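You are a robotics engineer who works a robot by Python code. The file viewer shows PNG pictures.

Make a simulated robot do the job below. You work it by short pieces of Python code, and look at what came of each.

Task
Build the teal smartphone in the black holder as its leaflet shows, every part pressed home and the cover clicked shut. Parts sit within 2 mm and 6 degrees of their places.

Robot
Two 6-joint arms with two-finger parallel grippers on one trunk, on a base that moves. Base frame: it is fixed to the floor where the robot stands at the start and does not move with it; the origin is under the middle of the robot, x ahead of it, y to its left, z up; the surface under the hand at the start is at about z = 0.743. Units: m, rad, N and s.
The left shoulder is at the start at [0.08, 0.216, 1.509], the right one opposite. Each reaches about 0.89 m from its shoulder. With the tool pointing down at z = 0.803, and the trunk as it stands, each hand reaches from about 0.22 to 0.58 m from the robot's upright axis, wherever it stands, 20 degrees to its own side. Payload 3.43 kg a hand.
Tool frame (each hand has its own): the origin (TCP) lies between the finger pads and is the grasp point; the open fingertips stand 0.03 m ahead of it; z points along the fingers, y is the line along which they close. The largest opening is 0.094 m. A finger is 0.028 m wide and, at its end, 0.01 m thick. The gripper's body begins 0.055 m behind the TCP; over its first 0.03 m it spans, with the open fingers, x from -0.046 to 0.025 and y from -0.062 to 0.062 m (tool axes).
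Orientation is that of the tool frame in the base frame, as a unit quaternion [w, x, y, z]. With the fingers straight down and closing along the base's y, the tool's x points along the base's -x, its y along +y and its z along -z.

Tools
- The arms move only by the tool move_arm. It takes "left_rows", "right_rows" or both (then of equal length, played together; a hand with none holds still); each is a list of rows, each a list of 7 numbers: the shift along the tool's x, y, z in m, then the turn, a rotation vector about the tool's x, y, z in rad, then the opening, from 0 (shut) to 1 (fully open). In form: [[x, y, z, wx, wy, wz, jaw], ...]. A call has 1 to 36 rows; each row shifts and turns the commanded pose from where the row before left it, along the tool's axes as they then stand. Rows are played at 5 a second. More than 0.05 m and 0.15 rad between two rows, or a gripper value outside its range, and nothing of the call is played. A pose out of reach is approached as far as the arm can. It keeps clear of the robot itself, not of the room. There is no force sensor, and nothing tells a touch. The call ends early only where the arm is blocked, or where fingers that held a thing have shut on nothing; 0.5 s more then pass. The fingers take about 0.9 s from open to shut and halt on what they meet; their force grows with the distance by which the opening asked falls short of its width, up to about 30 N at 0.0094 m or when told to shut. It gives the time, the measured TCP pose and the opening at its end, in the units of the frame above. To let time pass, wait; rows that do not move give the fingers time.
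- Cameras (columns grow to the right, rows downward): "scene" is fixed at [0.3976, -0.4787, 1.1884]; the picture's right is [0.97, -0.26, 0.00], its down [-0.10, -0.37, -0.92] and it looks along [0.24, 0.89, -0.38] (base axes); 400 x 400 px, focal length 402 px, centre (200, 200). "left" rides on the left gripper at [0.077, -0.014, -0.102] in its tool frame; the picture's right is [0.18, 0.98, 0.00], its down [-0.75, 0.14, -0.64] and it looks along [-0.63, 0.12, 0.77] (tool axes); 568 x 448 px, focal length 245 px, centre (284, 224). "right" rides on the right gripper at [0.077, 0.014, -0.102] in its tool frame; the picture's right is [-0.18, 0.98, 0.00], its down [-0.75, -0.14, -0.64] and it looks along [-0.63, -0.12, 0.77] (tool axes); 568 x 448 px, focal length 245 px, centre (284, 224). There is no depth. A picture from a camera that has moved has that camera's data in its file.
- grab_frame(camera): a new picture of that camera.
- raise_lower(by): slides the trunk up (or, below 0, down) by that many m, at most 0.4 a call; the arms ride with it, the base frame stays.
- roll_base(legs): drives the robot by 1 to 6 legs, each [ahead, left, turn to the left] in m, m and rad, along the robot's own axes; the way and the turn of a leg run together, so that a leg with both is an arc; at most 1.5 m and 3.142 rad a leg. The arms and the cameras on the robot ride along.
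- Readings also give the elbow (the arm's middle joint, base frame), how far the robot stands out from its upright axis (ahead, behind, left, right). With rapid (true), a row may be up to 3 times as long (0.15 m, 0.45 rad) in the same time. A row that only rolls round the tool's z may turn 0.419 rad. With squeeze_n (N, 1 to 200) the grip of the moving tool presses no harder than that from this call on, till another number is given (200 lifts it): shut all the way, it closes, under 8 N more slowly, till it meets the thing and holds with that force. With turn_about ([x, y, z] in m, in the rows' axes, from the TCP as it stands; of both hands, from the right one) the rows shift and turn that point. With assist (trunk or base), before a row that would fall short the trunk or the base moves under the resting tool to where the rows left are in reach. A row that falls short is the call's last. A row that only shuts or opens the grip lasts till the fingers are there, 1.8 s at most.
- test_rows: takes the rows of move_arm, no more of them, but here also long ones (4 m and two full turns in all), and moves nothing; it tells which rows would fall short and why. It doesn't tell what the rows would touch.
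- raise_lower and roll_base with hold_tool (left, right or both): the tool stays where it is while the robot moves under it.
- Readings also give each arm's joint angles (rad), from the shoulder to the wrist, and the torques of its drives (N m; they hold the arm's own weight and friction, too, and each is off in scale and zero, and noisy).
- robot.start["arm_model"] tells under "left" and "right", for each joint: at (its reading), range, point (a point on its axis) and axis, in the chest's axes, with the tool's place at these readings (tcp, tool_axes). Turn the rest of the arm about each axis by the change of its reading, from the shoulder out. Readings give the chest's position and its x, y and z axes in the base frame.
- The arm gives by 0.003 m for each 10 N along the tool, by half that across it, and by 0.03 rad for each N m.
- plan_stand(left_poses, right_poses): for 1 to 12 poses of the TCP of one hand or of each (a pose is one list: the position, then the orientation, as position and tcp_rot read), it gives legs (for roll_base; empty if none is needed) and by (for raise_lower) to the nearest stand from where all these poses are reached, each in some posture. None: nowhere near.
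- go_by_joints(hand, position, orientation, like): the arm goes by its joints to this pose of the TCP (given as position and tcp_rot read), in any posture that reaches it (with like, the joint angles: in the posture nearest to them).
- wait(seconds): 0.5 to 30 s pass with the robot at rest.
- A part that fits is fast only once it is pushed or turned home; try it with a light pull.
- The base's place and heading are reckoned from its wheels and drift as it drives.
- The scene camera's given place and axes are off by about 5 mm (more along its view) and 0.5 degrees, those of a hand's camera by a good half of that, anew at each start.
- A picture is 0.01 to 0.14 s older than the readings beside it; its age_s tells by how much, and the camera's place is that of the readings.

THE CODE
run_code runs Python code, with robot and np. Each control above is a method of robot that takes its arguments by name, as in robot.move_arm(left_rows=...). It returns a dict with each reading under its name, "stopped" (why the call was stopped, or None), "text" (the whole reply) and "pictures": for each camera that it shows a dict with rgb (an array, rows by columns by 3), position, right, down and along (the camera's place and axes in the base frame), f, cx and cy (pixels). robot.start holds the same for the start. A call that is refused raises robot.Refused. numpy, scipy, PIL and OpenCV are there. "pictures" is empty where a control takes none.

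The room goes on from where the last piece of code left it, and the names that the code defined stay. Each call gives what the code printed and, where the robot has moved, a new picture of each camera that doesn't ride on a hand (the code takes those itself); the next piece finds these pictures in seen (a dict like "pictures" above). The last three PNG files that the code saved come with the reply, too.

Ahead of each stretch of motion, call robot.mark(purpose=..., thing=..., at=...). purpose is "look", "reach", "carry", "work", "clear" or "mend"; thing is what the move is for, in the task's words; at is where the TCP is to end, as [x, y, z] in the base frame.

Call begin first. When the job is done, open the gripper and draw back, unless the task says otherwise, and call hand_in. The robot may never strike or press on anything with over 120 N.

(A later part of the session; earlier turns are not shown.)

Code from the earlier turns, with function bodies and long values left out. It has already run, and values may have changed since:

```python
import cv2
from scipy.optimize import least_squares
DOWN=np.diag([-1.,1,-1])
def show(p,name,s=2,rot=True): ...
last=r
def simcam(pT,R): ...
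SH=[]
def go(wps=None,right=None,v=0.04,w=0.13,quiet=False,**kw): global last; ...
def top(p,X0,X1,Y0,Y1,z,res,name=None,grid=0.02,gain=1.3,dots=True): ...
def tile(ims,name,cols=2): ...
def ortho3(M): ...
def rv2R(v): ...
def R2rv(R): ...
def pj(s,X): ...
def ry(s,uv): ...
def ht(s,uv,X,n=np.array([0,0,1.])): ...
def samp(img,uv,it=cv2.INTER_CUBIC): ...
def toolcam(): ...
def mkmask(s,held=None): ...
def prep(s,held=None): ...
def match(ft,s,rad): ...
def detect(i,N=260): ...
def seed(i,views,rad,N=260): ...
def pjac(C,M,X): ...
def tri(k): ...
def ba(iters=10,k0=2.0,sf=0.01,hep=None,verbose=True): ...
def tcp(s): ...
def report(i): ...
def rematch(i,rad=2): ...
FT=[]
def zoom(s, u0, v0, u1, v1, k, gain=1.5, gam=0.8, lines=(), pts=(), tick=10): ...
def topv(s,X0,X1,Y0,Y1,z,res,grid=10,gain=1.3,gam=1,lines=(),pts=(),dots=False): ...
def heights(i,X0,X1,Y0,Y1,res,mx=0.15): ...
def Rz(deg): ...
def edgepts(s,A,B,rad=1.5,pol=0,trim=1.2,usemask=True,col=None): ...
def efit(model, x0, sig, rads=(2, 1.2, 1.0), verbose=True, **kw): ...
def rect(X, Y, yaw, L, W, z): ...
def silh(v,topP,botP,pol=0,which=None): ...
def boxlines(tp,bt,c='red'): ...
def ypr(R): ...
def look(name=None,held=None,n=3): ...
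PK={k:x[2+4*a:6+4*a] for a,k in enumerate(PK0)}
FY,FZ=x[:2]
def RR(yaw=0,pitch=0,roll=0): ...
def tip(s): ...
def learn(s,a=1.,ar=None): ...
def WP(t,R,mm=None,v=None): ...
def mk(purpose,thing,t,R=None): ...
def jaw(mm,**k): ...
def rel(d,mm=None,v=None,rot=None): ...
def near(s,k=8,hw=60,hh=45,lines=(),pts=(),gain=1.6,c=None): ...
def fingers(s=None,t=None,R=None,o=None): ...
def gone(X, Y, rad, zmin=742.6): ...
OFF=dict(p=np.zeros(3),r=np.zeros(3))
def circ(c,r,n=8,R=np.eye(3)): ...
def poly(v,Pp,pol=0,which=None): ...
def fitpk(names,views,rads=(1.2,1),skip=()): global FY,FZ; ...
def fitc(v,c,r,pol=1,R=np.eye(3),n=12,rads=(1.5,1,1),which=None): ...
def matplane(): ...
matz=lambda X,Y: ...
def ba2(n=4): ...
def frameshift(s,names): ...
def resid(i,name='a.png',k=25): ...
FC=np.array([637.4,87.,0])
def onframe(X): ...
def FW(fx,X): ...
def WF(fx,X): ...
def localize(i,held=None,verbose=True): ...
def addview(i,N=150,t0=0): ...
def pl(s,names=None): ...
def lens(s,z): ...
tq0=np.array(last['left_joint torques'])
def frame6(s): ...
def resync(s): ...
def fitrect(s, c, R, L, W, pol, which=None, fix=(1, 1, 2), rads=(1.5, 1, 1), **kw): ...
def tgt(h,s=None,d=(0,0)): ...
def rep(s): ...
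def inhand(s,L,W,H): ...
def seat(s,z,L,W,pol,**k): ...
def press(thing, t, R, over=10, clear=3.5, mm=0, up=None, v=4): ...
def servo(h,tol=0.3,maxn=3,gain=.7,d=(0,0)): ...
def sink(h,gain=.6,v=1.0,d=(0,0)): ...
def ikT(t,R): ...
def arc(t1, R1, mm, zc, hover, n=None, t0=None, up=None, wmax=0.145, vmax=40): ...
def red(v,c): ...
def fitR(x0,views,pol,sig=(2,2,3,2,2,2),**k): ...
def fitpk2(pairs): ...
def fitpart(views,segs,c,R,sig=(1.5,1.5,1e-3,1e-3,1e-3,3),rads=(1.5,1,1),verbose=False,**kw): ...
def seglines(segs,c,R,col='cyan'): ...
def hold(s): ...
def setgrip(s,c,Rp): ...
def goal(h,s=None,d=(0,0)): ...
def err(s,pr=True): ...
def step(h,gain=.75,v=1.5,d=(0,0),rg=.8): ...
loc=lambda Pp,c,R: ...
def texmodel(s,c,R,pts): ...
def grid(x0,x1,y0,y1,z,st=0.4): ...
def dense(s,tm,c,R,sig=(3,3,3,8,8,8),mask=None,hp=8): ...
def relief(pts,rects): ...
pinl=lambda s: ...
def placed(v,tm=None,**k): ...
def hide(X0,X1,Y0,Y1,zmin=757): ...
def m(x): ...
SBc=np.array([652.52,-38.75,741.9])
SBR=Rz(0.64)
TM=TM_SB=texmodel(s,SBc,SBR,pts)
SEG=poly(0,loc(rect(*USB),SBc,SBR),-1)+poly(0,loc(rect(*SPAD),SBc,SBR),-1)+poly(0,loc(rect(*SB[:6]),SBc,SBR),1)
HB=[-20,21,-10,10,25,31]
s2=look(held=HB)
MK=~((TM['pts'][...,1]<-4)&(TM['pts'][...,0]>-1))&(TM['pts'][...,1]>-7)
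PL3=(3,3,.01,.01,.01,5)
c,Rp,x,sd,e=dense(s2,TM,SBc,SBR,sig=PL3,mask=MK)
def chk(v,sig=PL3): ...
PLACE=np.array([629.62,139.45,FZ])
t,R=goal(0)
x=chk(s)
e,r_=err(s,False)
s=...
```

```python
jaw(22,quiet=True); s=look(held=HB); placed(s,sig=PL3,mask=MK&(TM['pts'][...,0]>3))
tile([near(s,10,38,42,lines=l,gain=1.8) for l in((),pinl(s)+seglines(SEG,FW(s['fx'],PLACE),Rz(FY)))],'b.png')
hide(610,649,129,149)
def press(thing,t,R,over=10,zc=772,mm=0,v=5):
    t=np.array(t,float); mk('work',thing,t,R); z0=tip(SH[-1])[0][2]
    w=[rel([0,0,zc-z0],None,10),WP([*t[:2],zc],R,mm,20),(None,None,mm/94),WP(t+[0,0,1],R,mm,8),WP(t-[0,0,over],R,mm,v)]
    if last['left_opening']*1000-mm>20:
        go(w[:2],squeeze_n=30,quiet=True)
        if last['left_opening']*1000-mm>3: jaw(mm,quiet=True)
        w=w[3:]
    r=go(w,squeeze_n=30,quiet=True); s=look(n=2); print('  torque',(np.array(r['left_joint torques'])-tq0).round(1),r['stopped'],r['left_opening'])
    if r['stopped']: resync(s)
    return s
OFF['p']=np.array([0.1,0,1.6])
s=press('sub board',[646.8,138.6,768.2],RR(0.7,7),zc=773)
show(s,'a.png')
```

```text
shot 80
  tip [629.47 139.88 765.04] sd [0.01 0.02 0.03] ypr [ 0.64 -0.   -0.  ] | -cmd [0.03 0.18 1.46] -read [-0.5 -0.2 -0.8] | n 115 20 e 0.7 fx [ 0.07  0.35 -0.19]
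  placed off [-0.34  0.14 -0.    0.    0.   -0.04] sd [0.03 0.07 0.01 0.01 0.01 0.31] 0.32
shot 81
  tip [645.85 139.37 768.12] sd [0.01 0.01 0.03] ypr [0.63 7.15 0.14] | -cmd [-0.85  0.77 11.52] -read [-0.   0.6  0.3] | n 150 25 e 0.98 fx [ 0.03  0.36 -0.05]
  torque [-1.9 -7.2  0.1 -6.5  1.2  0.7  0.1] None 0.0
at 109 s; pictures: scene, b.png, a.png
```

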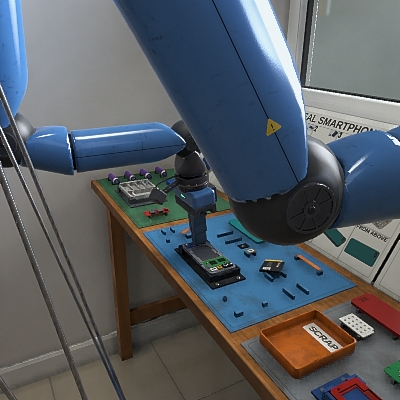

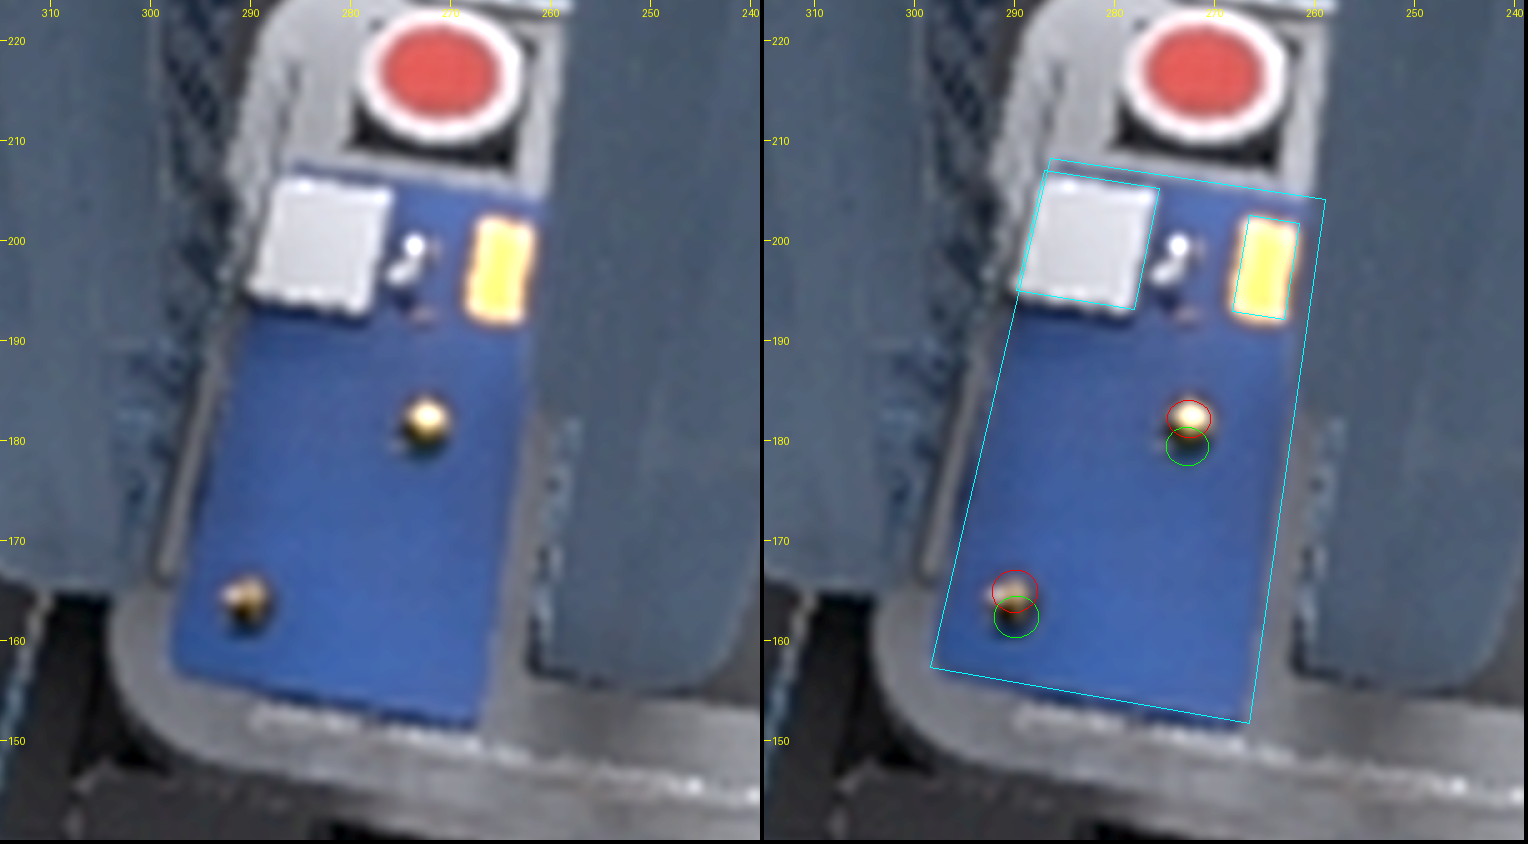

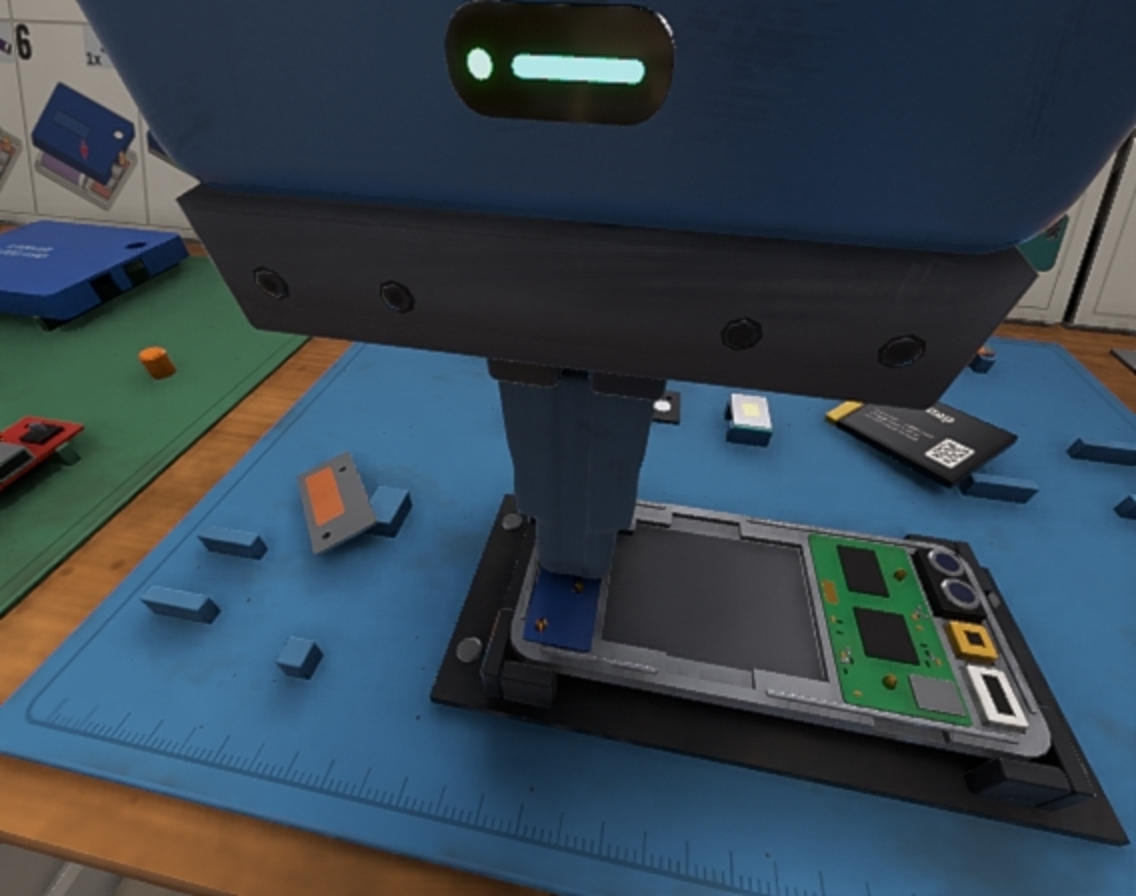

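```python
def planefit(sel):
    F=[f for f in FT if sel(f['X']) and f['nv']>=3 and f['chi']<1.5 and f['cov'][2,2]<0.3]
    X=np.array([f['X'] for f in F]); c=X.mean(0); sg=np.sqrt([f['cov'][2,2]+.03 for f in F])
    s=least_squares(lambda a:(a[0]+(X[:,:2]-c[:2])@a[1:]-X[:,2])/sg,[c[2],0,0],loss='cauchy'); n=np.r_[-s.x[1:],1]; n/=np.linalg.norm(n)
    print(len(X),c.round(1),s.x.round(3),'tilt',np.degrees(np.arccos(n[2])).round(1),(s.fun*sg).round(1)); return np.r_[c[:2],s.x[0]],n
c,n=planefit(lambda X:np.hypot(X[0]-744,X[1]-2)<30 and X[2]>747)
def frame_from(n,yaw):
    x=Rz(yaw)[:,0]; x=x-np.array([0,0,1.])*(x@n)/n[2]; x/=np.linalg.norm(x); return np.stack([x,np.cross(n,x),n],1)
def face(v,c,R,hx,hy,res,lines=(),gain=1.6,gam=.8,grid=5):
    s=SH[v] if isinstance(v,int) else v
    fake=dict(rgb=s['rgb'],C=R.T@(s['C']-c),M=R.T@s['M'])
    return topv(fake,-hx,hx,-hy,hy,0,res,grid,gain,gam,lines=[((np.array(l)-c)@R,cc) for l,cc in lines])
BR_=frame_from(n,-46); Bc=c+BR_@[0,0,0]
tile([face(v,Bc,BR_,36,45,0.18,grid=10) for v in(3,4,51,62,63,66)],'a.png',3)
tile([zoom(SH[v],*(pj(SH[v],[742,0,750])-[62,42]),*(pj(SH[v],[742,0,750])+[62,42]),6,gain=2.2,gam=.7) for v in(3,62,4,81)],'b.png')
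```

```text
72 [738.6   3.6 753.8] [754.002   0.003  -0.188] tilt 10.6 [ 0.2 -0.5  0.  -0.  -0.2 -0.1  0.1  0.1  0.2  0.2 -0.3 -0.2  0.5 -0.2  0.2  1.2  0.8 -0.1 -0.1  0.   0.1 -0.1 -0.4  4.5 -0.   0.  -0.1 -0.3 -0.3 -0.1  0.
  0.1  0.1  0.2 -0.2  0.2  0.2 -0.5  0.8  0.1  0.1  4.8 -0.4  0.2 -0.2 -0.1  0.2  0.1 -0.3 -0.  -0.1  0.1 -0.2  0.1 -0.1 -0.1 -0.5 -0.   0.2  0.1  0.3 -0.1
  0.1  0.1  0.5  0.2 -0.2  1.4 -0.   0.3 -0.1  0. ]
at 109 s; pictures: a.png, b.png
```

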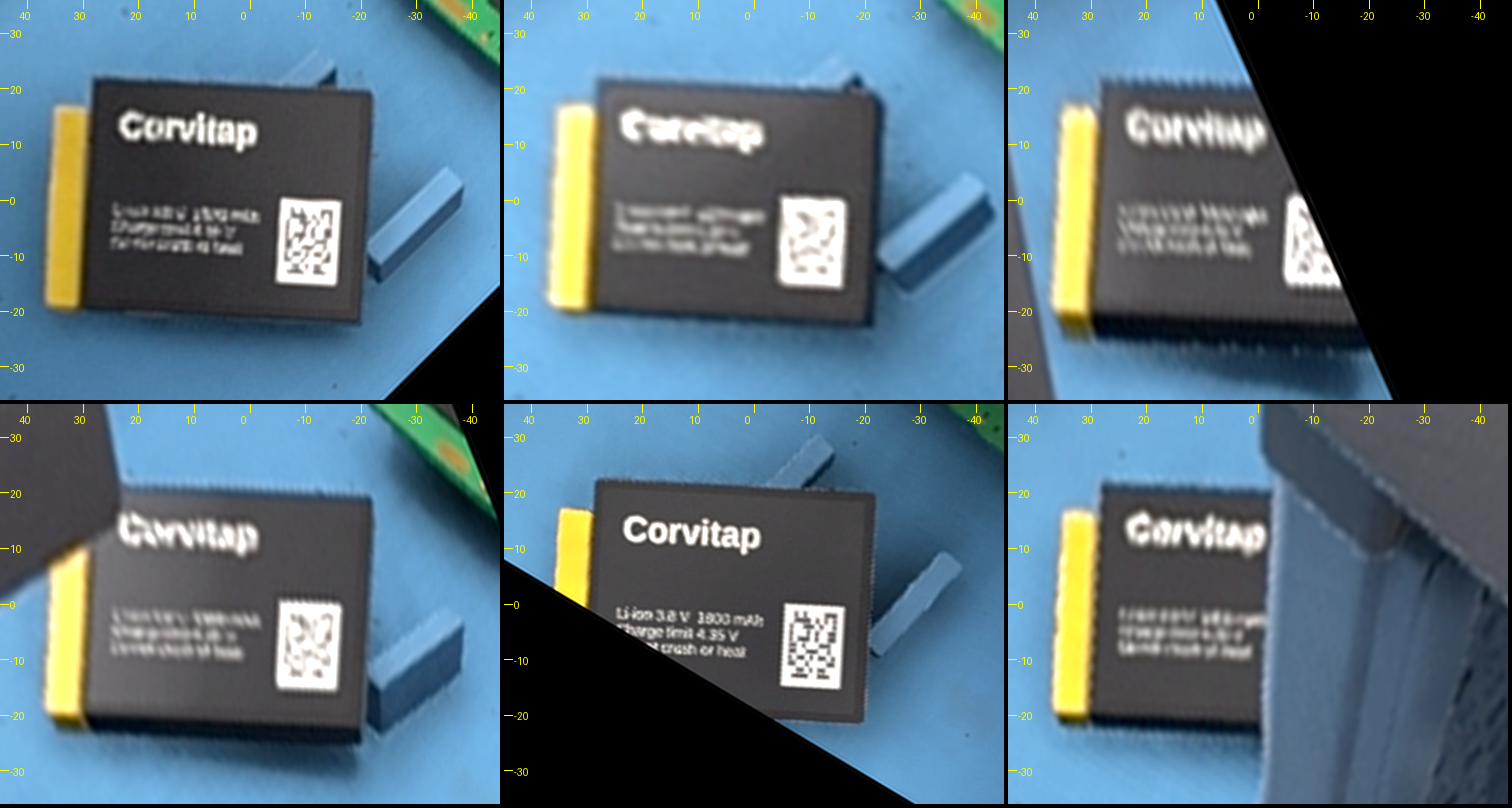

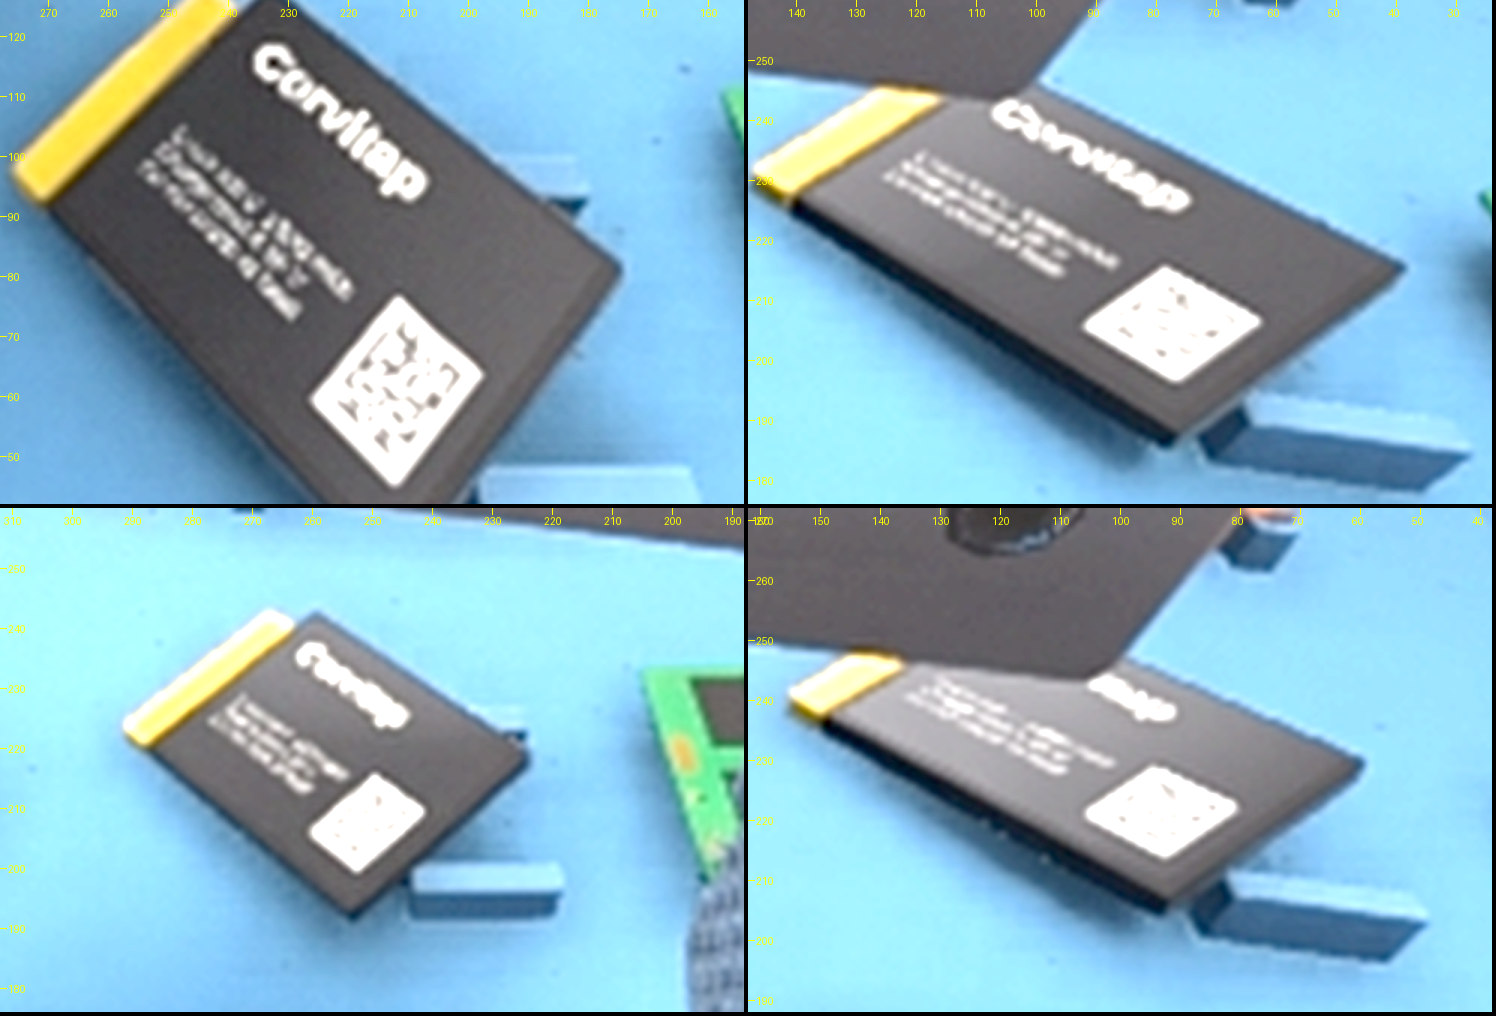

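```python
Bc0=Bc+BR_@[0.2,7.2,0]; BR0=BR_@Rz(-3)
def batt(x):
    c=Bc0+BR0@x[:3]; R=BR0@rv2R(np.radians(x[3:6])); w,l,th=x[6]/2,x[7]/2,x[8]
    Pp=np.array([[w,-l,0],[w,l-6.6,0],[w-5.4,l-6.6,0],[w-5.4,l,0],[-w,l,0],[-w,l-6.6,0],[-w,-l,0],[w,-l,0]])
    return c,R,Pp@R.T+c,(Pp-[0,0,th])@R.T+c
def m(x):
    c,R,tp,bt=batt(x); out=[]
    for v in(3,4,51,62,63,64,66,68,81): out+=silh(v,tp,bt,1,[0,3,5,6])
    return out
xb=efit(m,[0,0,0,0,0,0,42,57,5],[2,2,1,2,2,2,2,2,2],col=[-.3,0,1],rads=(2,1.2,1))
BTc,BTR,tp,bt=batt(xb); print(BTc,ypr(BTR@DOWN),bt.round(1))
tile([face(v,BTc,BTR,32,40,0.16,grid=10,lines=boxlines(tp,bt)) for v in(3,4,51,62,63,66)],'a.png',3)
```

```text
fit [ 0.43  0.33 -0.95 -0.41 -1.07 -0.18 41.84 56.51  3.04] sd [0.01 0.01 0.04 0.05 0.11 0.02 0.02 0.03 0.09]
   edge res px [(0.16, 70), (0.31, 44), (0.57, 62), (-0.02, 60), (0.15, 38), (0.17, 30), (-0.18, 41), (-0.22, 36), (-0.09, 37), (0.4, 26), (-0.0, 70), None, (0.04, 61), (0.47, 21), (-0.09, 72), (-0.01, 38), (-0.04, 102), (-0.3, 40), (-0.07, 38), (0.08, 94), (-0.05, 113), (-0.37, 49), (-0.08, 48), (-0.03, 96), (0.16, 20), (0.44, 34), (0.15, 25), None, (0.04, 20), (0.38, 34), (0.14, 25), None, (-0.11, 35), (0.41, 7), (-0.01, 62), (-0.08, 34)]
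[744.4934882    8.07520656 752.21728262] [-49.0562218    9.28117143  -7.21331444] [[736.5 -26.1 756.1]
 [774.6   5.6 749.9]
 [771.1   9.6 749.1]
 [776.1  13.8 748.2]
 [752.5  41.  742.4]
 [747.5  36.8 743.2]
 [709.4   5.1 749.4]
 [736.5 -26.1 756.1]]
at 109 s; pictures: a.png
```

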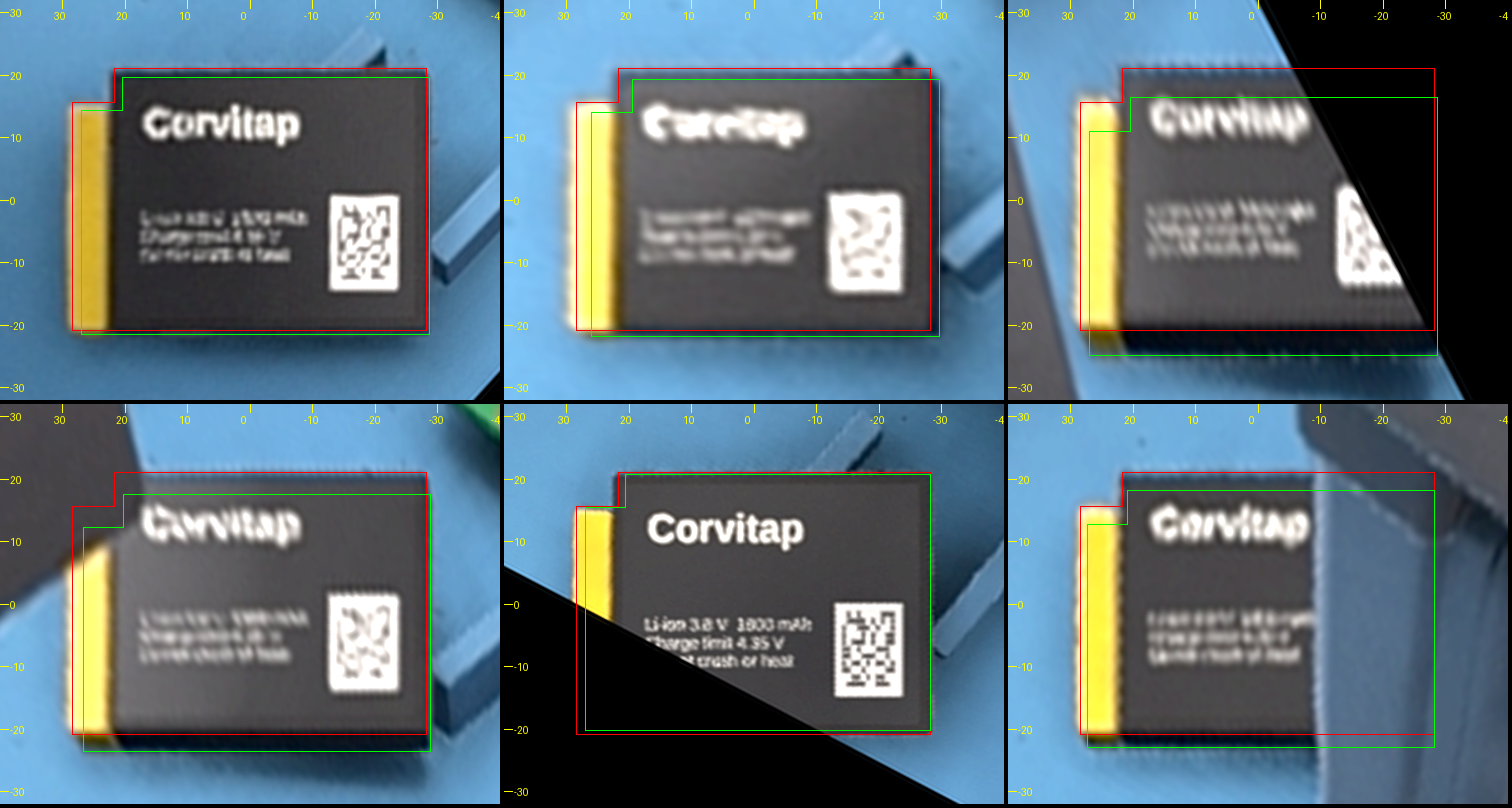

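```python
def planedense(ref,views,c,R,x0,x1,y0,y1,hp=8):
    uv=pj(SH[ref],grid(x0,x1,y0,y1,0)@R.T+c)
    def nrm(a):
        a=np.log(np.maximum(a,0)+25.).astype(np.float32); a=cv2.GaussianBlur(a,(0,0),1.2)-cv2.GaussianBlur(a,(0,0),hp); return a
    T=nrm(samp(SH[ref]['im'],uv)); m0=cv2.erode(samp(SH[ref]['mask'],uv,cv2.INTER_NEAREST),np.ones((15,15),np.uint8))>0
    X0=ht(SH[ref],uv,c,R[:,2]); ms=[m0&(cv2.erode(samp(SH[v]['mask'],pj(SH[v],X0),cv2.INTER_NEAREST),np.ones((15,15),np.uint8))>0) for v in views]
    def pose(x): return c+R[:,2]*x[0],R@rv2R(np.radians([x[1],x[2],0]))
    def f(x):
        cc,Rr=pose(x); X=ht(SH[ref],uv,cc,Rr[:,2]); out=[]
        for v,mm in zip(views,ms):
            if mm.sum()<200: continue
            a=nrm(samp(SH[v]['im'],pj(SH[v],X)))[mm].ravel(); b=T[mm].ravel(); out.append(a/a.std()-b/b.std())
        return np.concatenate(out)
    x=np.zeros(3); h=[.15,.6,.6]
    for it in range(10):
        J=np.stack([(f(x+np.eye(3)[k]*h[k])-f(x-np.eye(3)[k]*h[k]))/(2*h[k]) for k in range(3)],1); x=x-np.linalg.lstsq(J,f(x),rcond=None)[0]
    print('plane',x.round(2),f(x).std().round(2)); return pose(x)
c1,R1=planedense(3,(4,51,62,63,64,66,81),BTc+BTR[:,2]*.9,BTR,-18,18,-26,19); print(c1,ypr(R1@DOWN))
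Bc0,BR0=c1,R1
def m(x):
    c,R,tp,bt=batt(x); out=[]
    for v in(3,62,63,64): out+=silh(v,tp,bt,1,[0,5,6])
    return out
xb=efit(m,[0,0,-.6,0,0,0,42,56.9,3],[2,2,.3,.01,.01,2,2,.01,.5],col=[-.3,0,1],rads=(1.2,1))
BTc,BTR,tp,bt=batt(xb); BTc=BTc-BTR[:,2]*xb[2]; print(BTc,ypr(BTR@DOWN),bt.round(1))
R=BTR@RR(90); g=BTc+BTR@[0,0,-2.0]; print(ypr(R),ikT(g,R),ikT([637,100,766],RR(90)))
for l,_ in fingers(t=g,R=R,o=52): print(l[:4].round(1).tolist())
OFF['p']=np.array([0,0,1.2])
mk('reach','battery',g,R)
go(arc(g-R[:,2]*14,R,54,785,0),w=0.149)
s=look('a.png'); print(addview(82)); ba2(3); print(tip(s)[0],ypr(tip(s)[1]))
tile([face(v,BTc,BTR,36,38,0.1,grid=10,lines=boxlines(tp,bt)) for v in(64,82)],'b.png')
```

```text
plane [ 0.   -0.21 -0.07] 0.31
[744.48446814   8.25829729 753.09973356] [-49.04698904   9.35210112  -7.42589284]
fit [ 0.01  0.21 -1.   -0.    0.   -0.08 41.84 56.9   2.95] sd [0.01 0.01 0.03 0.01 0.01 0.02 0.02 0.01 0.05]
   edge res px [(0.13, 70), (0.55, 60), (-0.05, 60), (-0.02, 61), (-0.07, 73), (-0.03, 38), (-0.02, 104), (-0.06, 38), (0.06, 94), (-0.05, 114), (-0.07, 48), (-0.04, 96)]
[744.65527912   8.38519706 753.07436026] [-49.12797128   9.3588903   -7.41290401] [[736.5 -26.  756.2]
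 [774.9   5.8 749.8]
 [771.4   9.8 748.9]
 [776.4  14.  748.1]
 [752.9  41.2 742.2]
 [747.9  37.  743. ]
 [709.5   5.2 749.4]
 [736.5 -26.  756.2]]
[39.65996602 -7.31368839 -9.43635704] (array([-0.29,  0.22,  0.  ,  1.27,  0.2 , -1.43,  0.96]), np.float64(0.0), np.float64(0.58)) (array([-0.25, -0.11,  0.  ,  1.72,  0.  , -1.61,  1.81]), np.float64(0.0), np.float64(0.39))
[[717.2, 18.5, 748.7], [710.7, 26.0, 747.0], [732.1, 43.7, 743.5], [738.6, 36.2, 745.1]]
[[750.8, -20.3, 757.1], [757.2, -27.7, 758.8], [778.6, -10.0, 755.2], [772.1, -2.6, 753.6]]
left t 111.9 n 11 T [0.7452 0.0163 0.7944] err mm [ 0.9 -0.7  1.6] deg [ 0.11 -0.08 -0.08] open 0.054  
shot 82
  tip [745.27  10.28 765.52] sd [0.03 0.02 0.07] ypr [39.51 -7.41 -9.39] | -cmd [ 0.71 -0.58  1.9 ] -read [-0.2  0.6 -0.3] | n 93 13 e 1.09 fx [ 0.01  0.27 -0.01]
46
obs 12587 med e 0.66 px 0.115 out 0.03 HE [  75.54  -10.13 -100.3 ] [0.02 0.02 0.02] [-0.1   0.03  0.11] f 244.9 0.01
gauge [-0.23 -0.07 -0.19] [0.023 0.096 0.01 ] 1.0005
[745.27666175  10.32433548 765.40798021] [39.52617848 -7.39267549 -9.34716891]
at 112 s; pictures: scene, a.png, b.png
```

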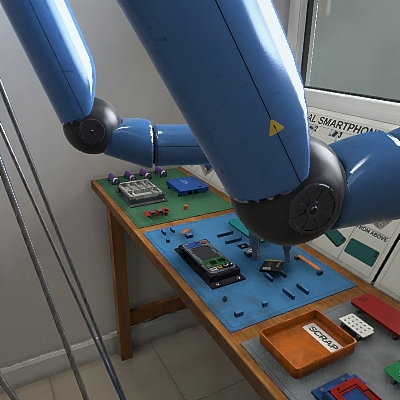

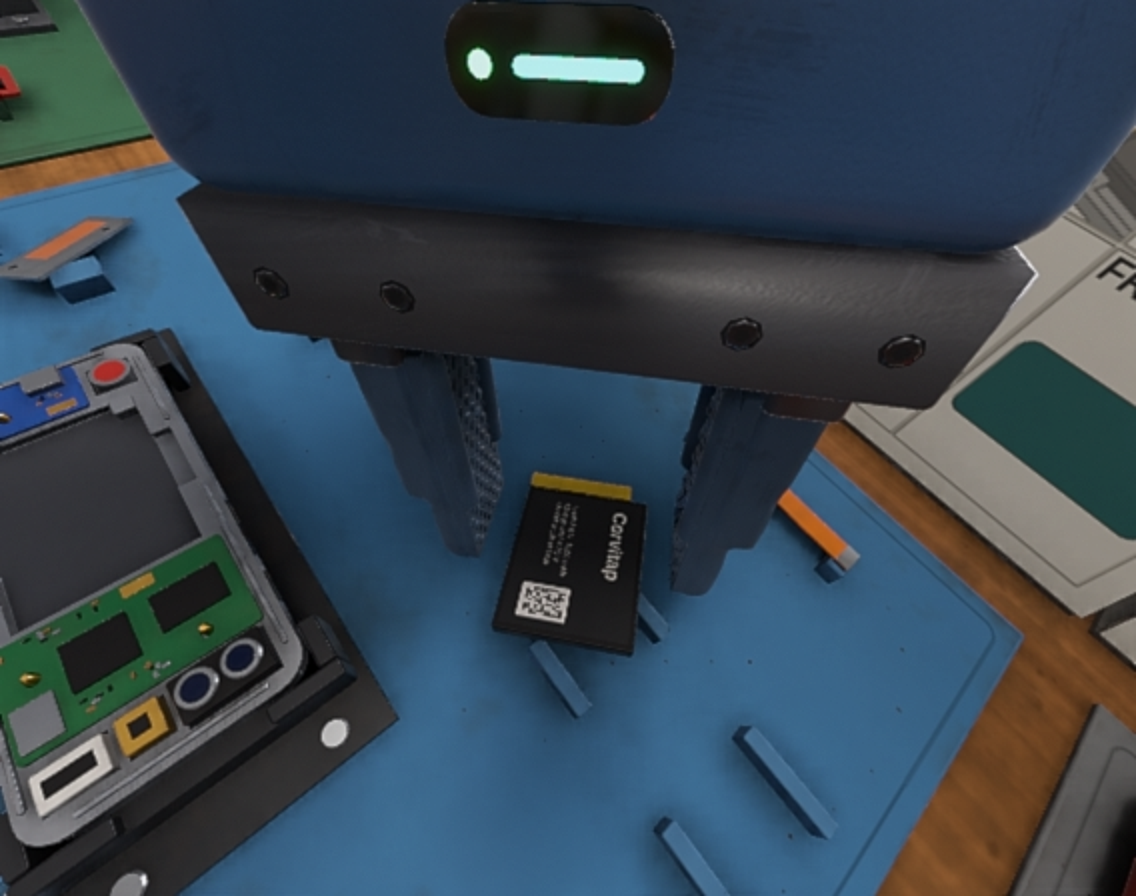

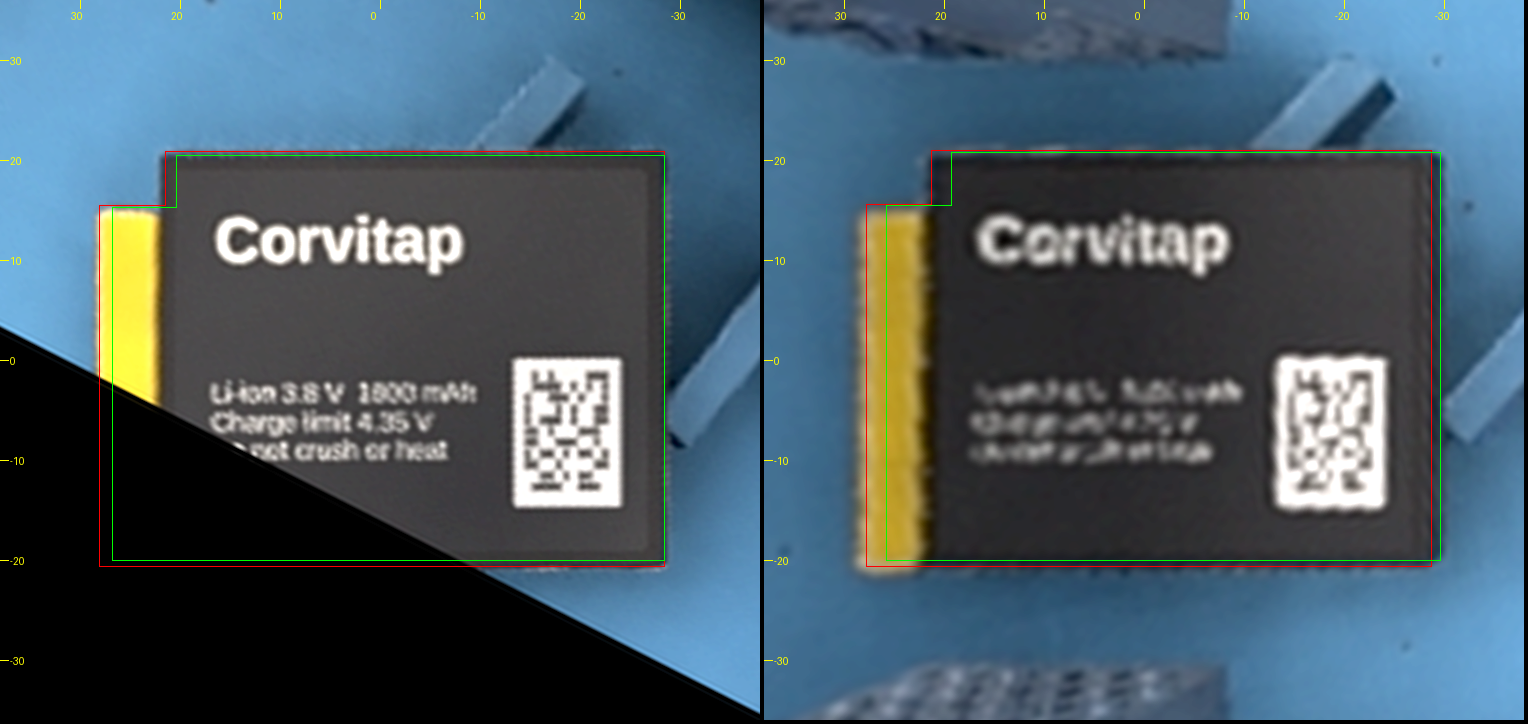

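```python
BTH=4.3; Bb=BTc+BTR@[0,-0.1,-BTH]
TM=TM_BT=texmodel(s,Bb,BTR,grid(-18,18,-26.5,19.5,BTH)); MK=None
w,l=20.92,28.35
OUT=np.array([[w,-l,0],[w,l-6.4,0],[w-5.4,l-6.4,0],[w-5.4,l,0],[-w,l,0],[-w,-l,0],[w,-l,0]])
SEG=poly(0,OUT+[0,0,BTH-.3],1)
g=BTc+BTR@[0,-0.5,-1.4]; nn=BTR[:,2]
learn(s); go([WP(g+nn*3.5,R,50,8),WP(g,R,49,1.8)])
s=look(); d=(tip(s)[0]-BTc)@BTR; print('tip in battery frame',d.round(2))
if abs(d[2]+1.35)>0.4: go([rel(nn*(-1.35-d[2])*.7)],quiet=True); s=look(); print(((tip(s)[0]-BTc)@BTR).round(2))
for f in FT:
    u=(f['X']-BTc)@BTR
    if abs(u[0])<24 and abs(u[1])<31 and u[2]>-8 and 't1' not in f: f['t1']=len(SH)-1
jaw(0,squeeze_n=7.5); HB=[-30,30,-22,22,26,34]; s2=look(held=HB)
for v in(s,s2):
    c,Rp,x,sd,e=dense(v,TM,Bb,BTR); print(x.round(2),sd.round(2),e)
setgrip(s2,c,Rp)
tile([near(v,7,54,56,lines=seglines(SEG,Bb,BTR),gain=1.8) for v in(s,s2)],'a.png')
```

```text
left t 113.2 n 4 T [0.7441 0.0154 0.7816] err mm [0.8 0.9 2.5] deg [ 0.12  0.04 -0.23] open 0.0497  
shot 83
  tip [744.06   8.53 751.17] sd [0.02 0.01 0.04] ypr [39.5  -7.32 -9.37] | -cmd [0.49 0.22 1.19] -read [-1.   0.2 -1.2] | n 127 7 e 1.09 fx [ 0.05  0.28 -0.09]
tip in battery frame [-0.81 -0.12 -1.83]
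shot 84
  tip [744.12   8.52 751.64] sd [0.02 0.01 0.04] ypr [39.51 -7.33 -9.35] | -cmd [0.55 0.14 1.34] -read [-0.9  0.1 -0.9] | n 129 9 e 1.19 fx [ 0.14  0.38 -0.33]
[-0.68 -0.14 -1.37]
left t 114.7 n 1 T [0.7439 0.0156 0.782 ] err mm [0.7 1.1 2.5] deg [-0.05 -0.2   0.21] open 0.0416  
shot 85
  tip [744.16   8.72 751.88] sd [0.03 0.03 0.05] ypr [39.96 -7.2  -9.71] | -cmd [0.6  0.34 1.57] -read [-1.   0.2 -1. ] | n 47 11 e 1.54 fx [ 0.03  0.3  -0.22]
[-0.01  0.09 -0.19 -0.02 -0.08  0.01] [0.02 0.07 0.1  0.14 0.16 0.05] 0.22331508
[-0.85 -0.12 -0.06  0.12 -0.23  0.26] [0.02 0.06 0.1  0.14 0.16 0.05] 0.2214924
  grip [0.22 0.1  3.26] [-90.02   0.09  -0.04]
at 115 s; pictures: scene, a.png
```

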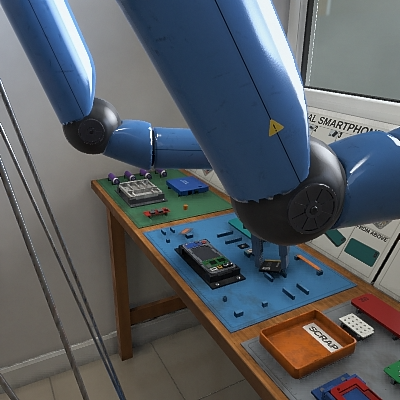

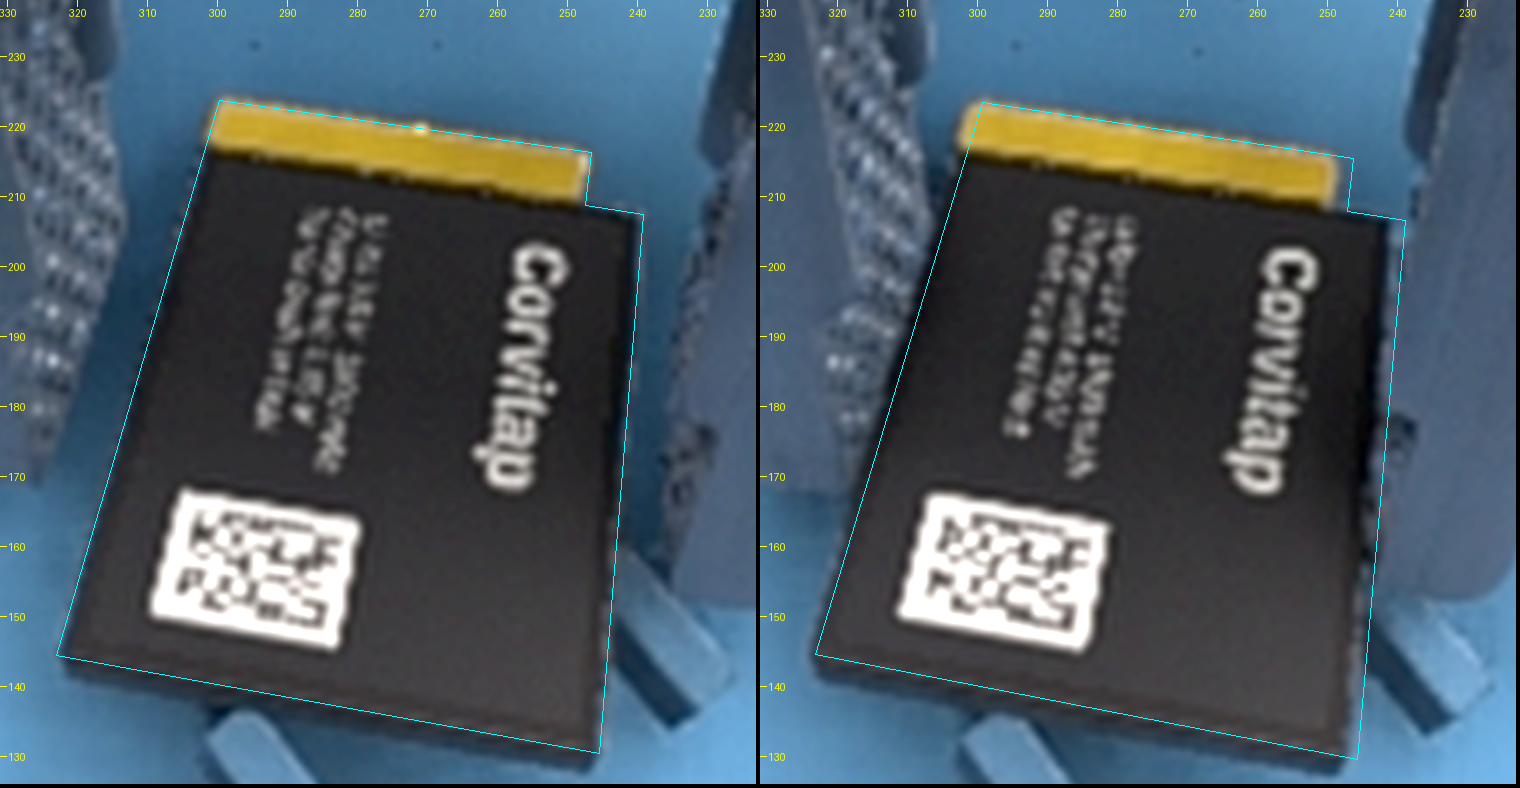

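```python
PLACE=np.array([*PK['batt'][:2],FZ]); fx_=np.array([0.02,0.28,-0.04]); SH[-1]['fx']=fx_; t,R=goal(0)
F6=(3,3,3,8,8,8)
mk('carry','battery',t+[0,0,-1],R)
go([rel(nn*4,None,2)]); s=look(held=HB); x=chk(s,F6); s['fx']=fx_
if np.abs(x[:3]).max()<0.5 and np.abs(x[3:]).max()<1.5 and not last['stopped']:
    OFF['p']=np.array([0.3,0,1.4]); OFF['r']=np.zeros(3)
    go(arc(t,R,None,783,5,vmax=30),w=0.149)
    s=look('a.png',held=HB); err(s); chk(s,F6)
near(s,8,70,65,lines=pl(s)+pinl(s)+seglines(SEG,*hold(s)),gain=1.6).save('b.png')
```

```text
left t 115.4 n 2 T [0.745  0.0152 0.7858] err mm [ 1.7 -0.2  2.4] deg [-0.05 -0.2   0.21] open 0.0416  
shot 86
  tip [743.46   9.18 755.91] sd [0.03 0.03 0.04] ypr [39.98 -7.26 -9.63] | -cmd [-0.07 -0.03  1.69] -read [-0.4  0.9  0. ] | n 47 13 e 1.59 fx [ 0.1   0.27 -0.07]
  slip [-0.    0.   -0.    0.01  0.01 -0.  ] 0.22
left t 118.1 n 12 T [0.6371 0.1016 0.803 ] err mm [0.1 1.2 3.2] deg [ 0.01 -0.16  0.1 ] open 0.0416  
shot 87
  tip [636.68 101.61 772.58] sd [0.06 0.03 0.06] ypr [90.71  0.14 -0.1 ] | -cmd [-0.42  1.22  2.61] -read [-1.5  1.3  0.5] | n 49 8 e 1.12 fx [-0.26  0.43  0.03]
  part - place [-0.42  1.08  6.21] rot [ 0.1  -0.01 -0.05]
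  slip [-0.01  0.09 -0.18  0.15 -0.17 -0.05] 0.25
at 118 s; pictures: scene, a.png, b.png
```

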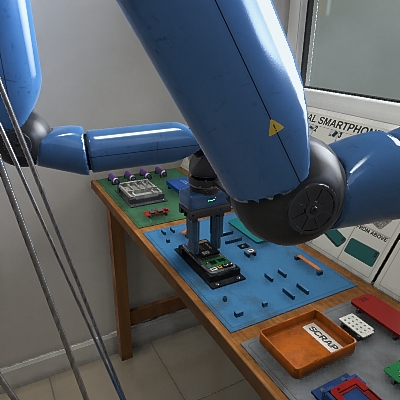

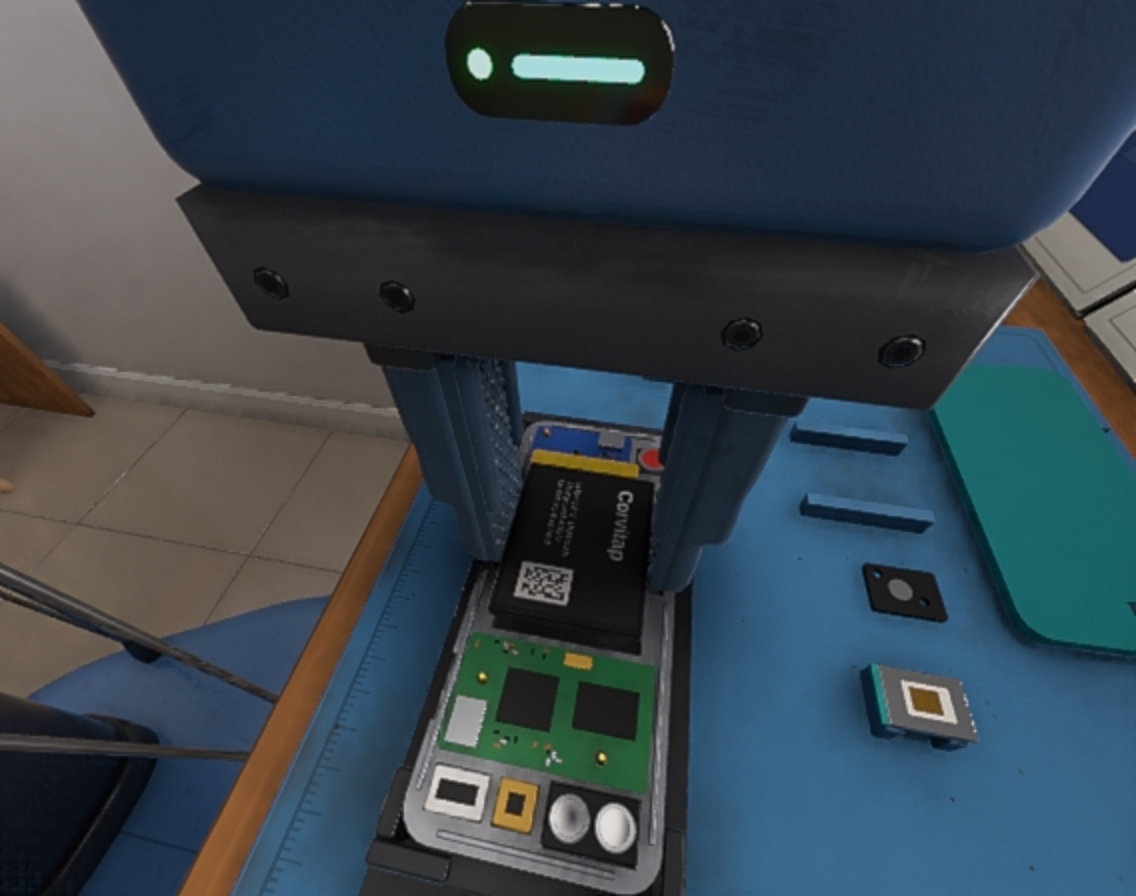

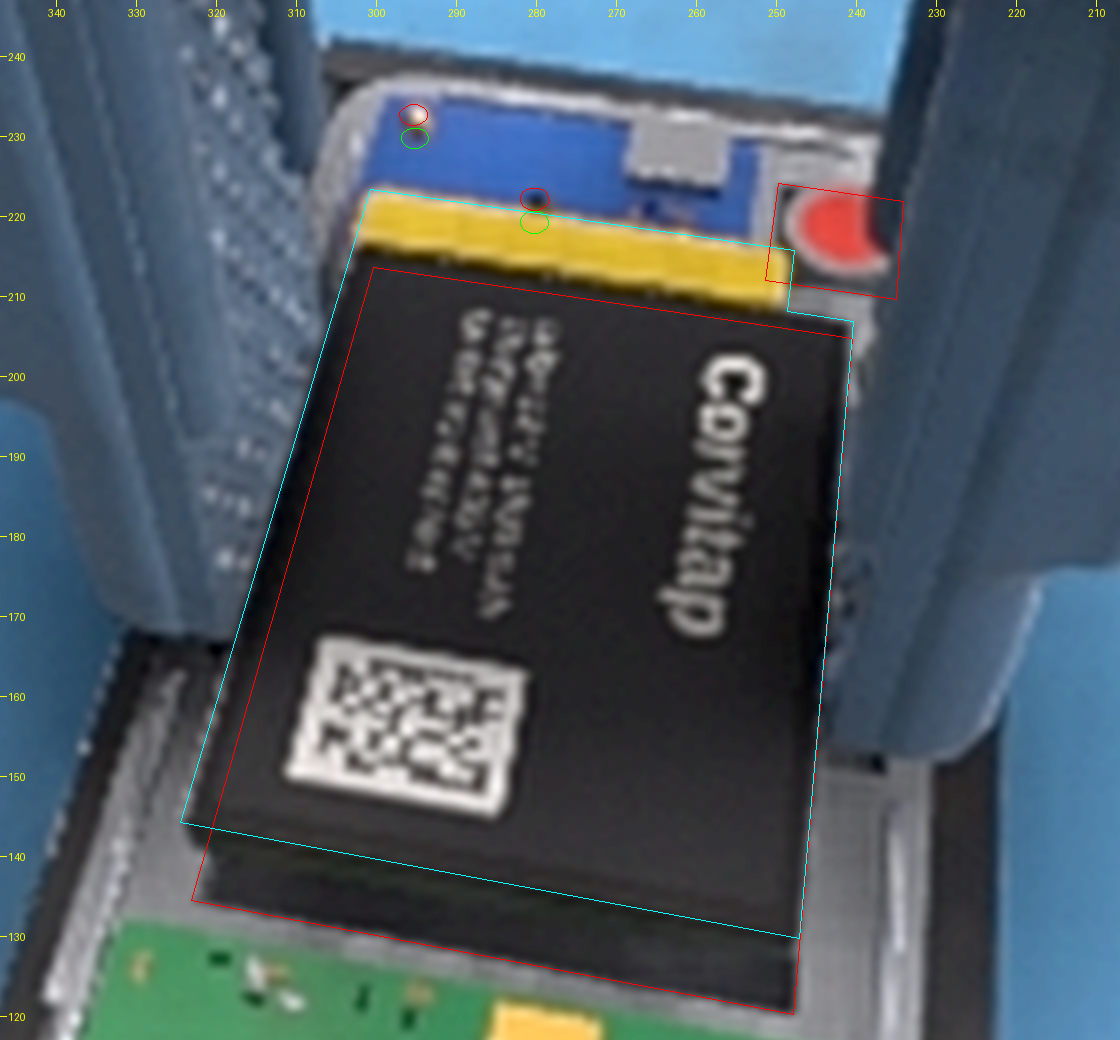

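```python
print(addview(87)); ba2(3)
def outline(x,z):
    # frame coords: straight stretches of the deck's outline (far, left, near, right)
    Xf,Yl,Xn,Yr=x
    L=[([Xf,-50],[Xf,50]),([20,Yl],[-20,Yl]),([Xn,50],[Xn,-20]),([-20,Yr],[20,Yr])]
    return [tuple(Rz(FY)@[*p,0]+FC+[0,0,z] for p in l) for l in L]
OV=[(4,[0,1,2,3]),(5,[0,1,2]),(10,[0,1,2,3]),(12,[0,1,2,3]),(26,[0,1,2]),(56,[0,1,2,3]),(62,[0,1,2,3]),(23,[0,2,3]),(51,[0,1,2])]
def m(x): return [(v,*FW(SH[v]['fx'],outline(x[:4],x[4])[k]),-1) for v,ks in OV for k in ks]
OL=efit(m,[29.8,65.5,-29.8,-65.5,762.8],[1,1,1,1,1],col=[1,0,0],rads=(1.2,1))
def fxedge(s,ks=(0,1,2,3),extra=(),verbose=False):
    f0=np.array(s['fx'])
    x=efit(lambda x:[(s,*FW(x,outline(OL[:4],OL[4])[k]),-1) for k in ks]+[(s,*FW(x,[A,B]),pol) for A,B,pol in extra],f0,[.5,.5,.5],col=[1,0,0],rads=(1.2,1),verbose=verbose); return x
for v in(66,67,70,71,76,81,82,87): print(v,SH[v]['fx'].round(2),fxedge(SH[v]).round(2))
s['fx']=fx_
topv(s,595,680,5,165,FZ,0.105,lines=pl(s)+pinl(s)+[(FW(fx_,l),'cyan') for l in outline(OL[:4],OL[4])],gain=1.6).save('a.png')
err(s)
```

```text
30
obs 13071 med e 0.67 px 0.116 out 0.03 HE [  75.54  -10.13 -100.3 ] [0.02 0.02 0.02] [-0.1   0.03  0.11] f 244.9 0.01
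gauge [-0.3  -0.06 -0.15] [0.017 0.115 0.003] 1.0002
fit [ 29.63  65.78 -29.71 -64.95 763.14] sd [0.01 0.01 0.01 0.01 0.01]
   edge res px [(0.2, 123), (0.06, 63), (-0.19, 109), (-0.22, 58), (0.06, 79), (-0.02, 58), (-0.37, 91), (-0.08, 80), (0.05, 63), (0.02, 110), (-0.16, 33), (-0.03, 79), (-0.03, 64), (0.11, 120), (-0.1, 30), (-0.17, 55), (-0.03, 51), (0.08, 105), (0.11, 108), (-0.04, 58), (-0.07, 119), (-0.01, 91), (-0.0, 123), (-0.03, 74), (0.15, 143), (0.16, 102), (-0.47, 7), (-0.01, 88), (-0.12, 4), (-0.25, 155), (0.09, 48), (0.01, 138)]
66 [ 0.41  0.33 -0.04] [ 0.48  0.39 -0.03]
67 [0.55 0.32 0.04] [ 0.5   0.48 -0.02]
70 [0.53 0.27 0.01] [ 0.51  0.57 -0.01]
71 [-0.05  0.23 -0.01] [ 0.05  0.12 -0.14]
76 [ 0.04  0.27 -0.14] [ 0.06  0.11 -0.1 ]
81 [ 0.03  0.36 -0.05] [-0.    0.31 -0.13]
82 [ 0.01  0.27 -0.01] [ 0.29  0.32 -0.16]
87 [-0.26  0.43  0.03] [ 0.1   0.27 -0.08]
  part - place [-0.66  1.2   6.27] rot [0.13 0.04 0.03]
at 118 s; pictures: a.png
```

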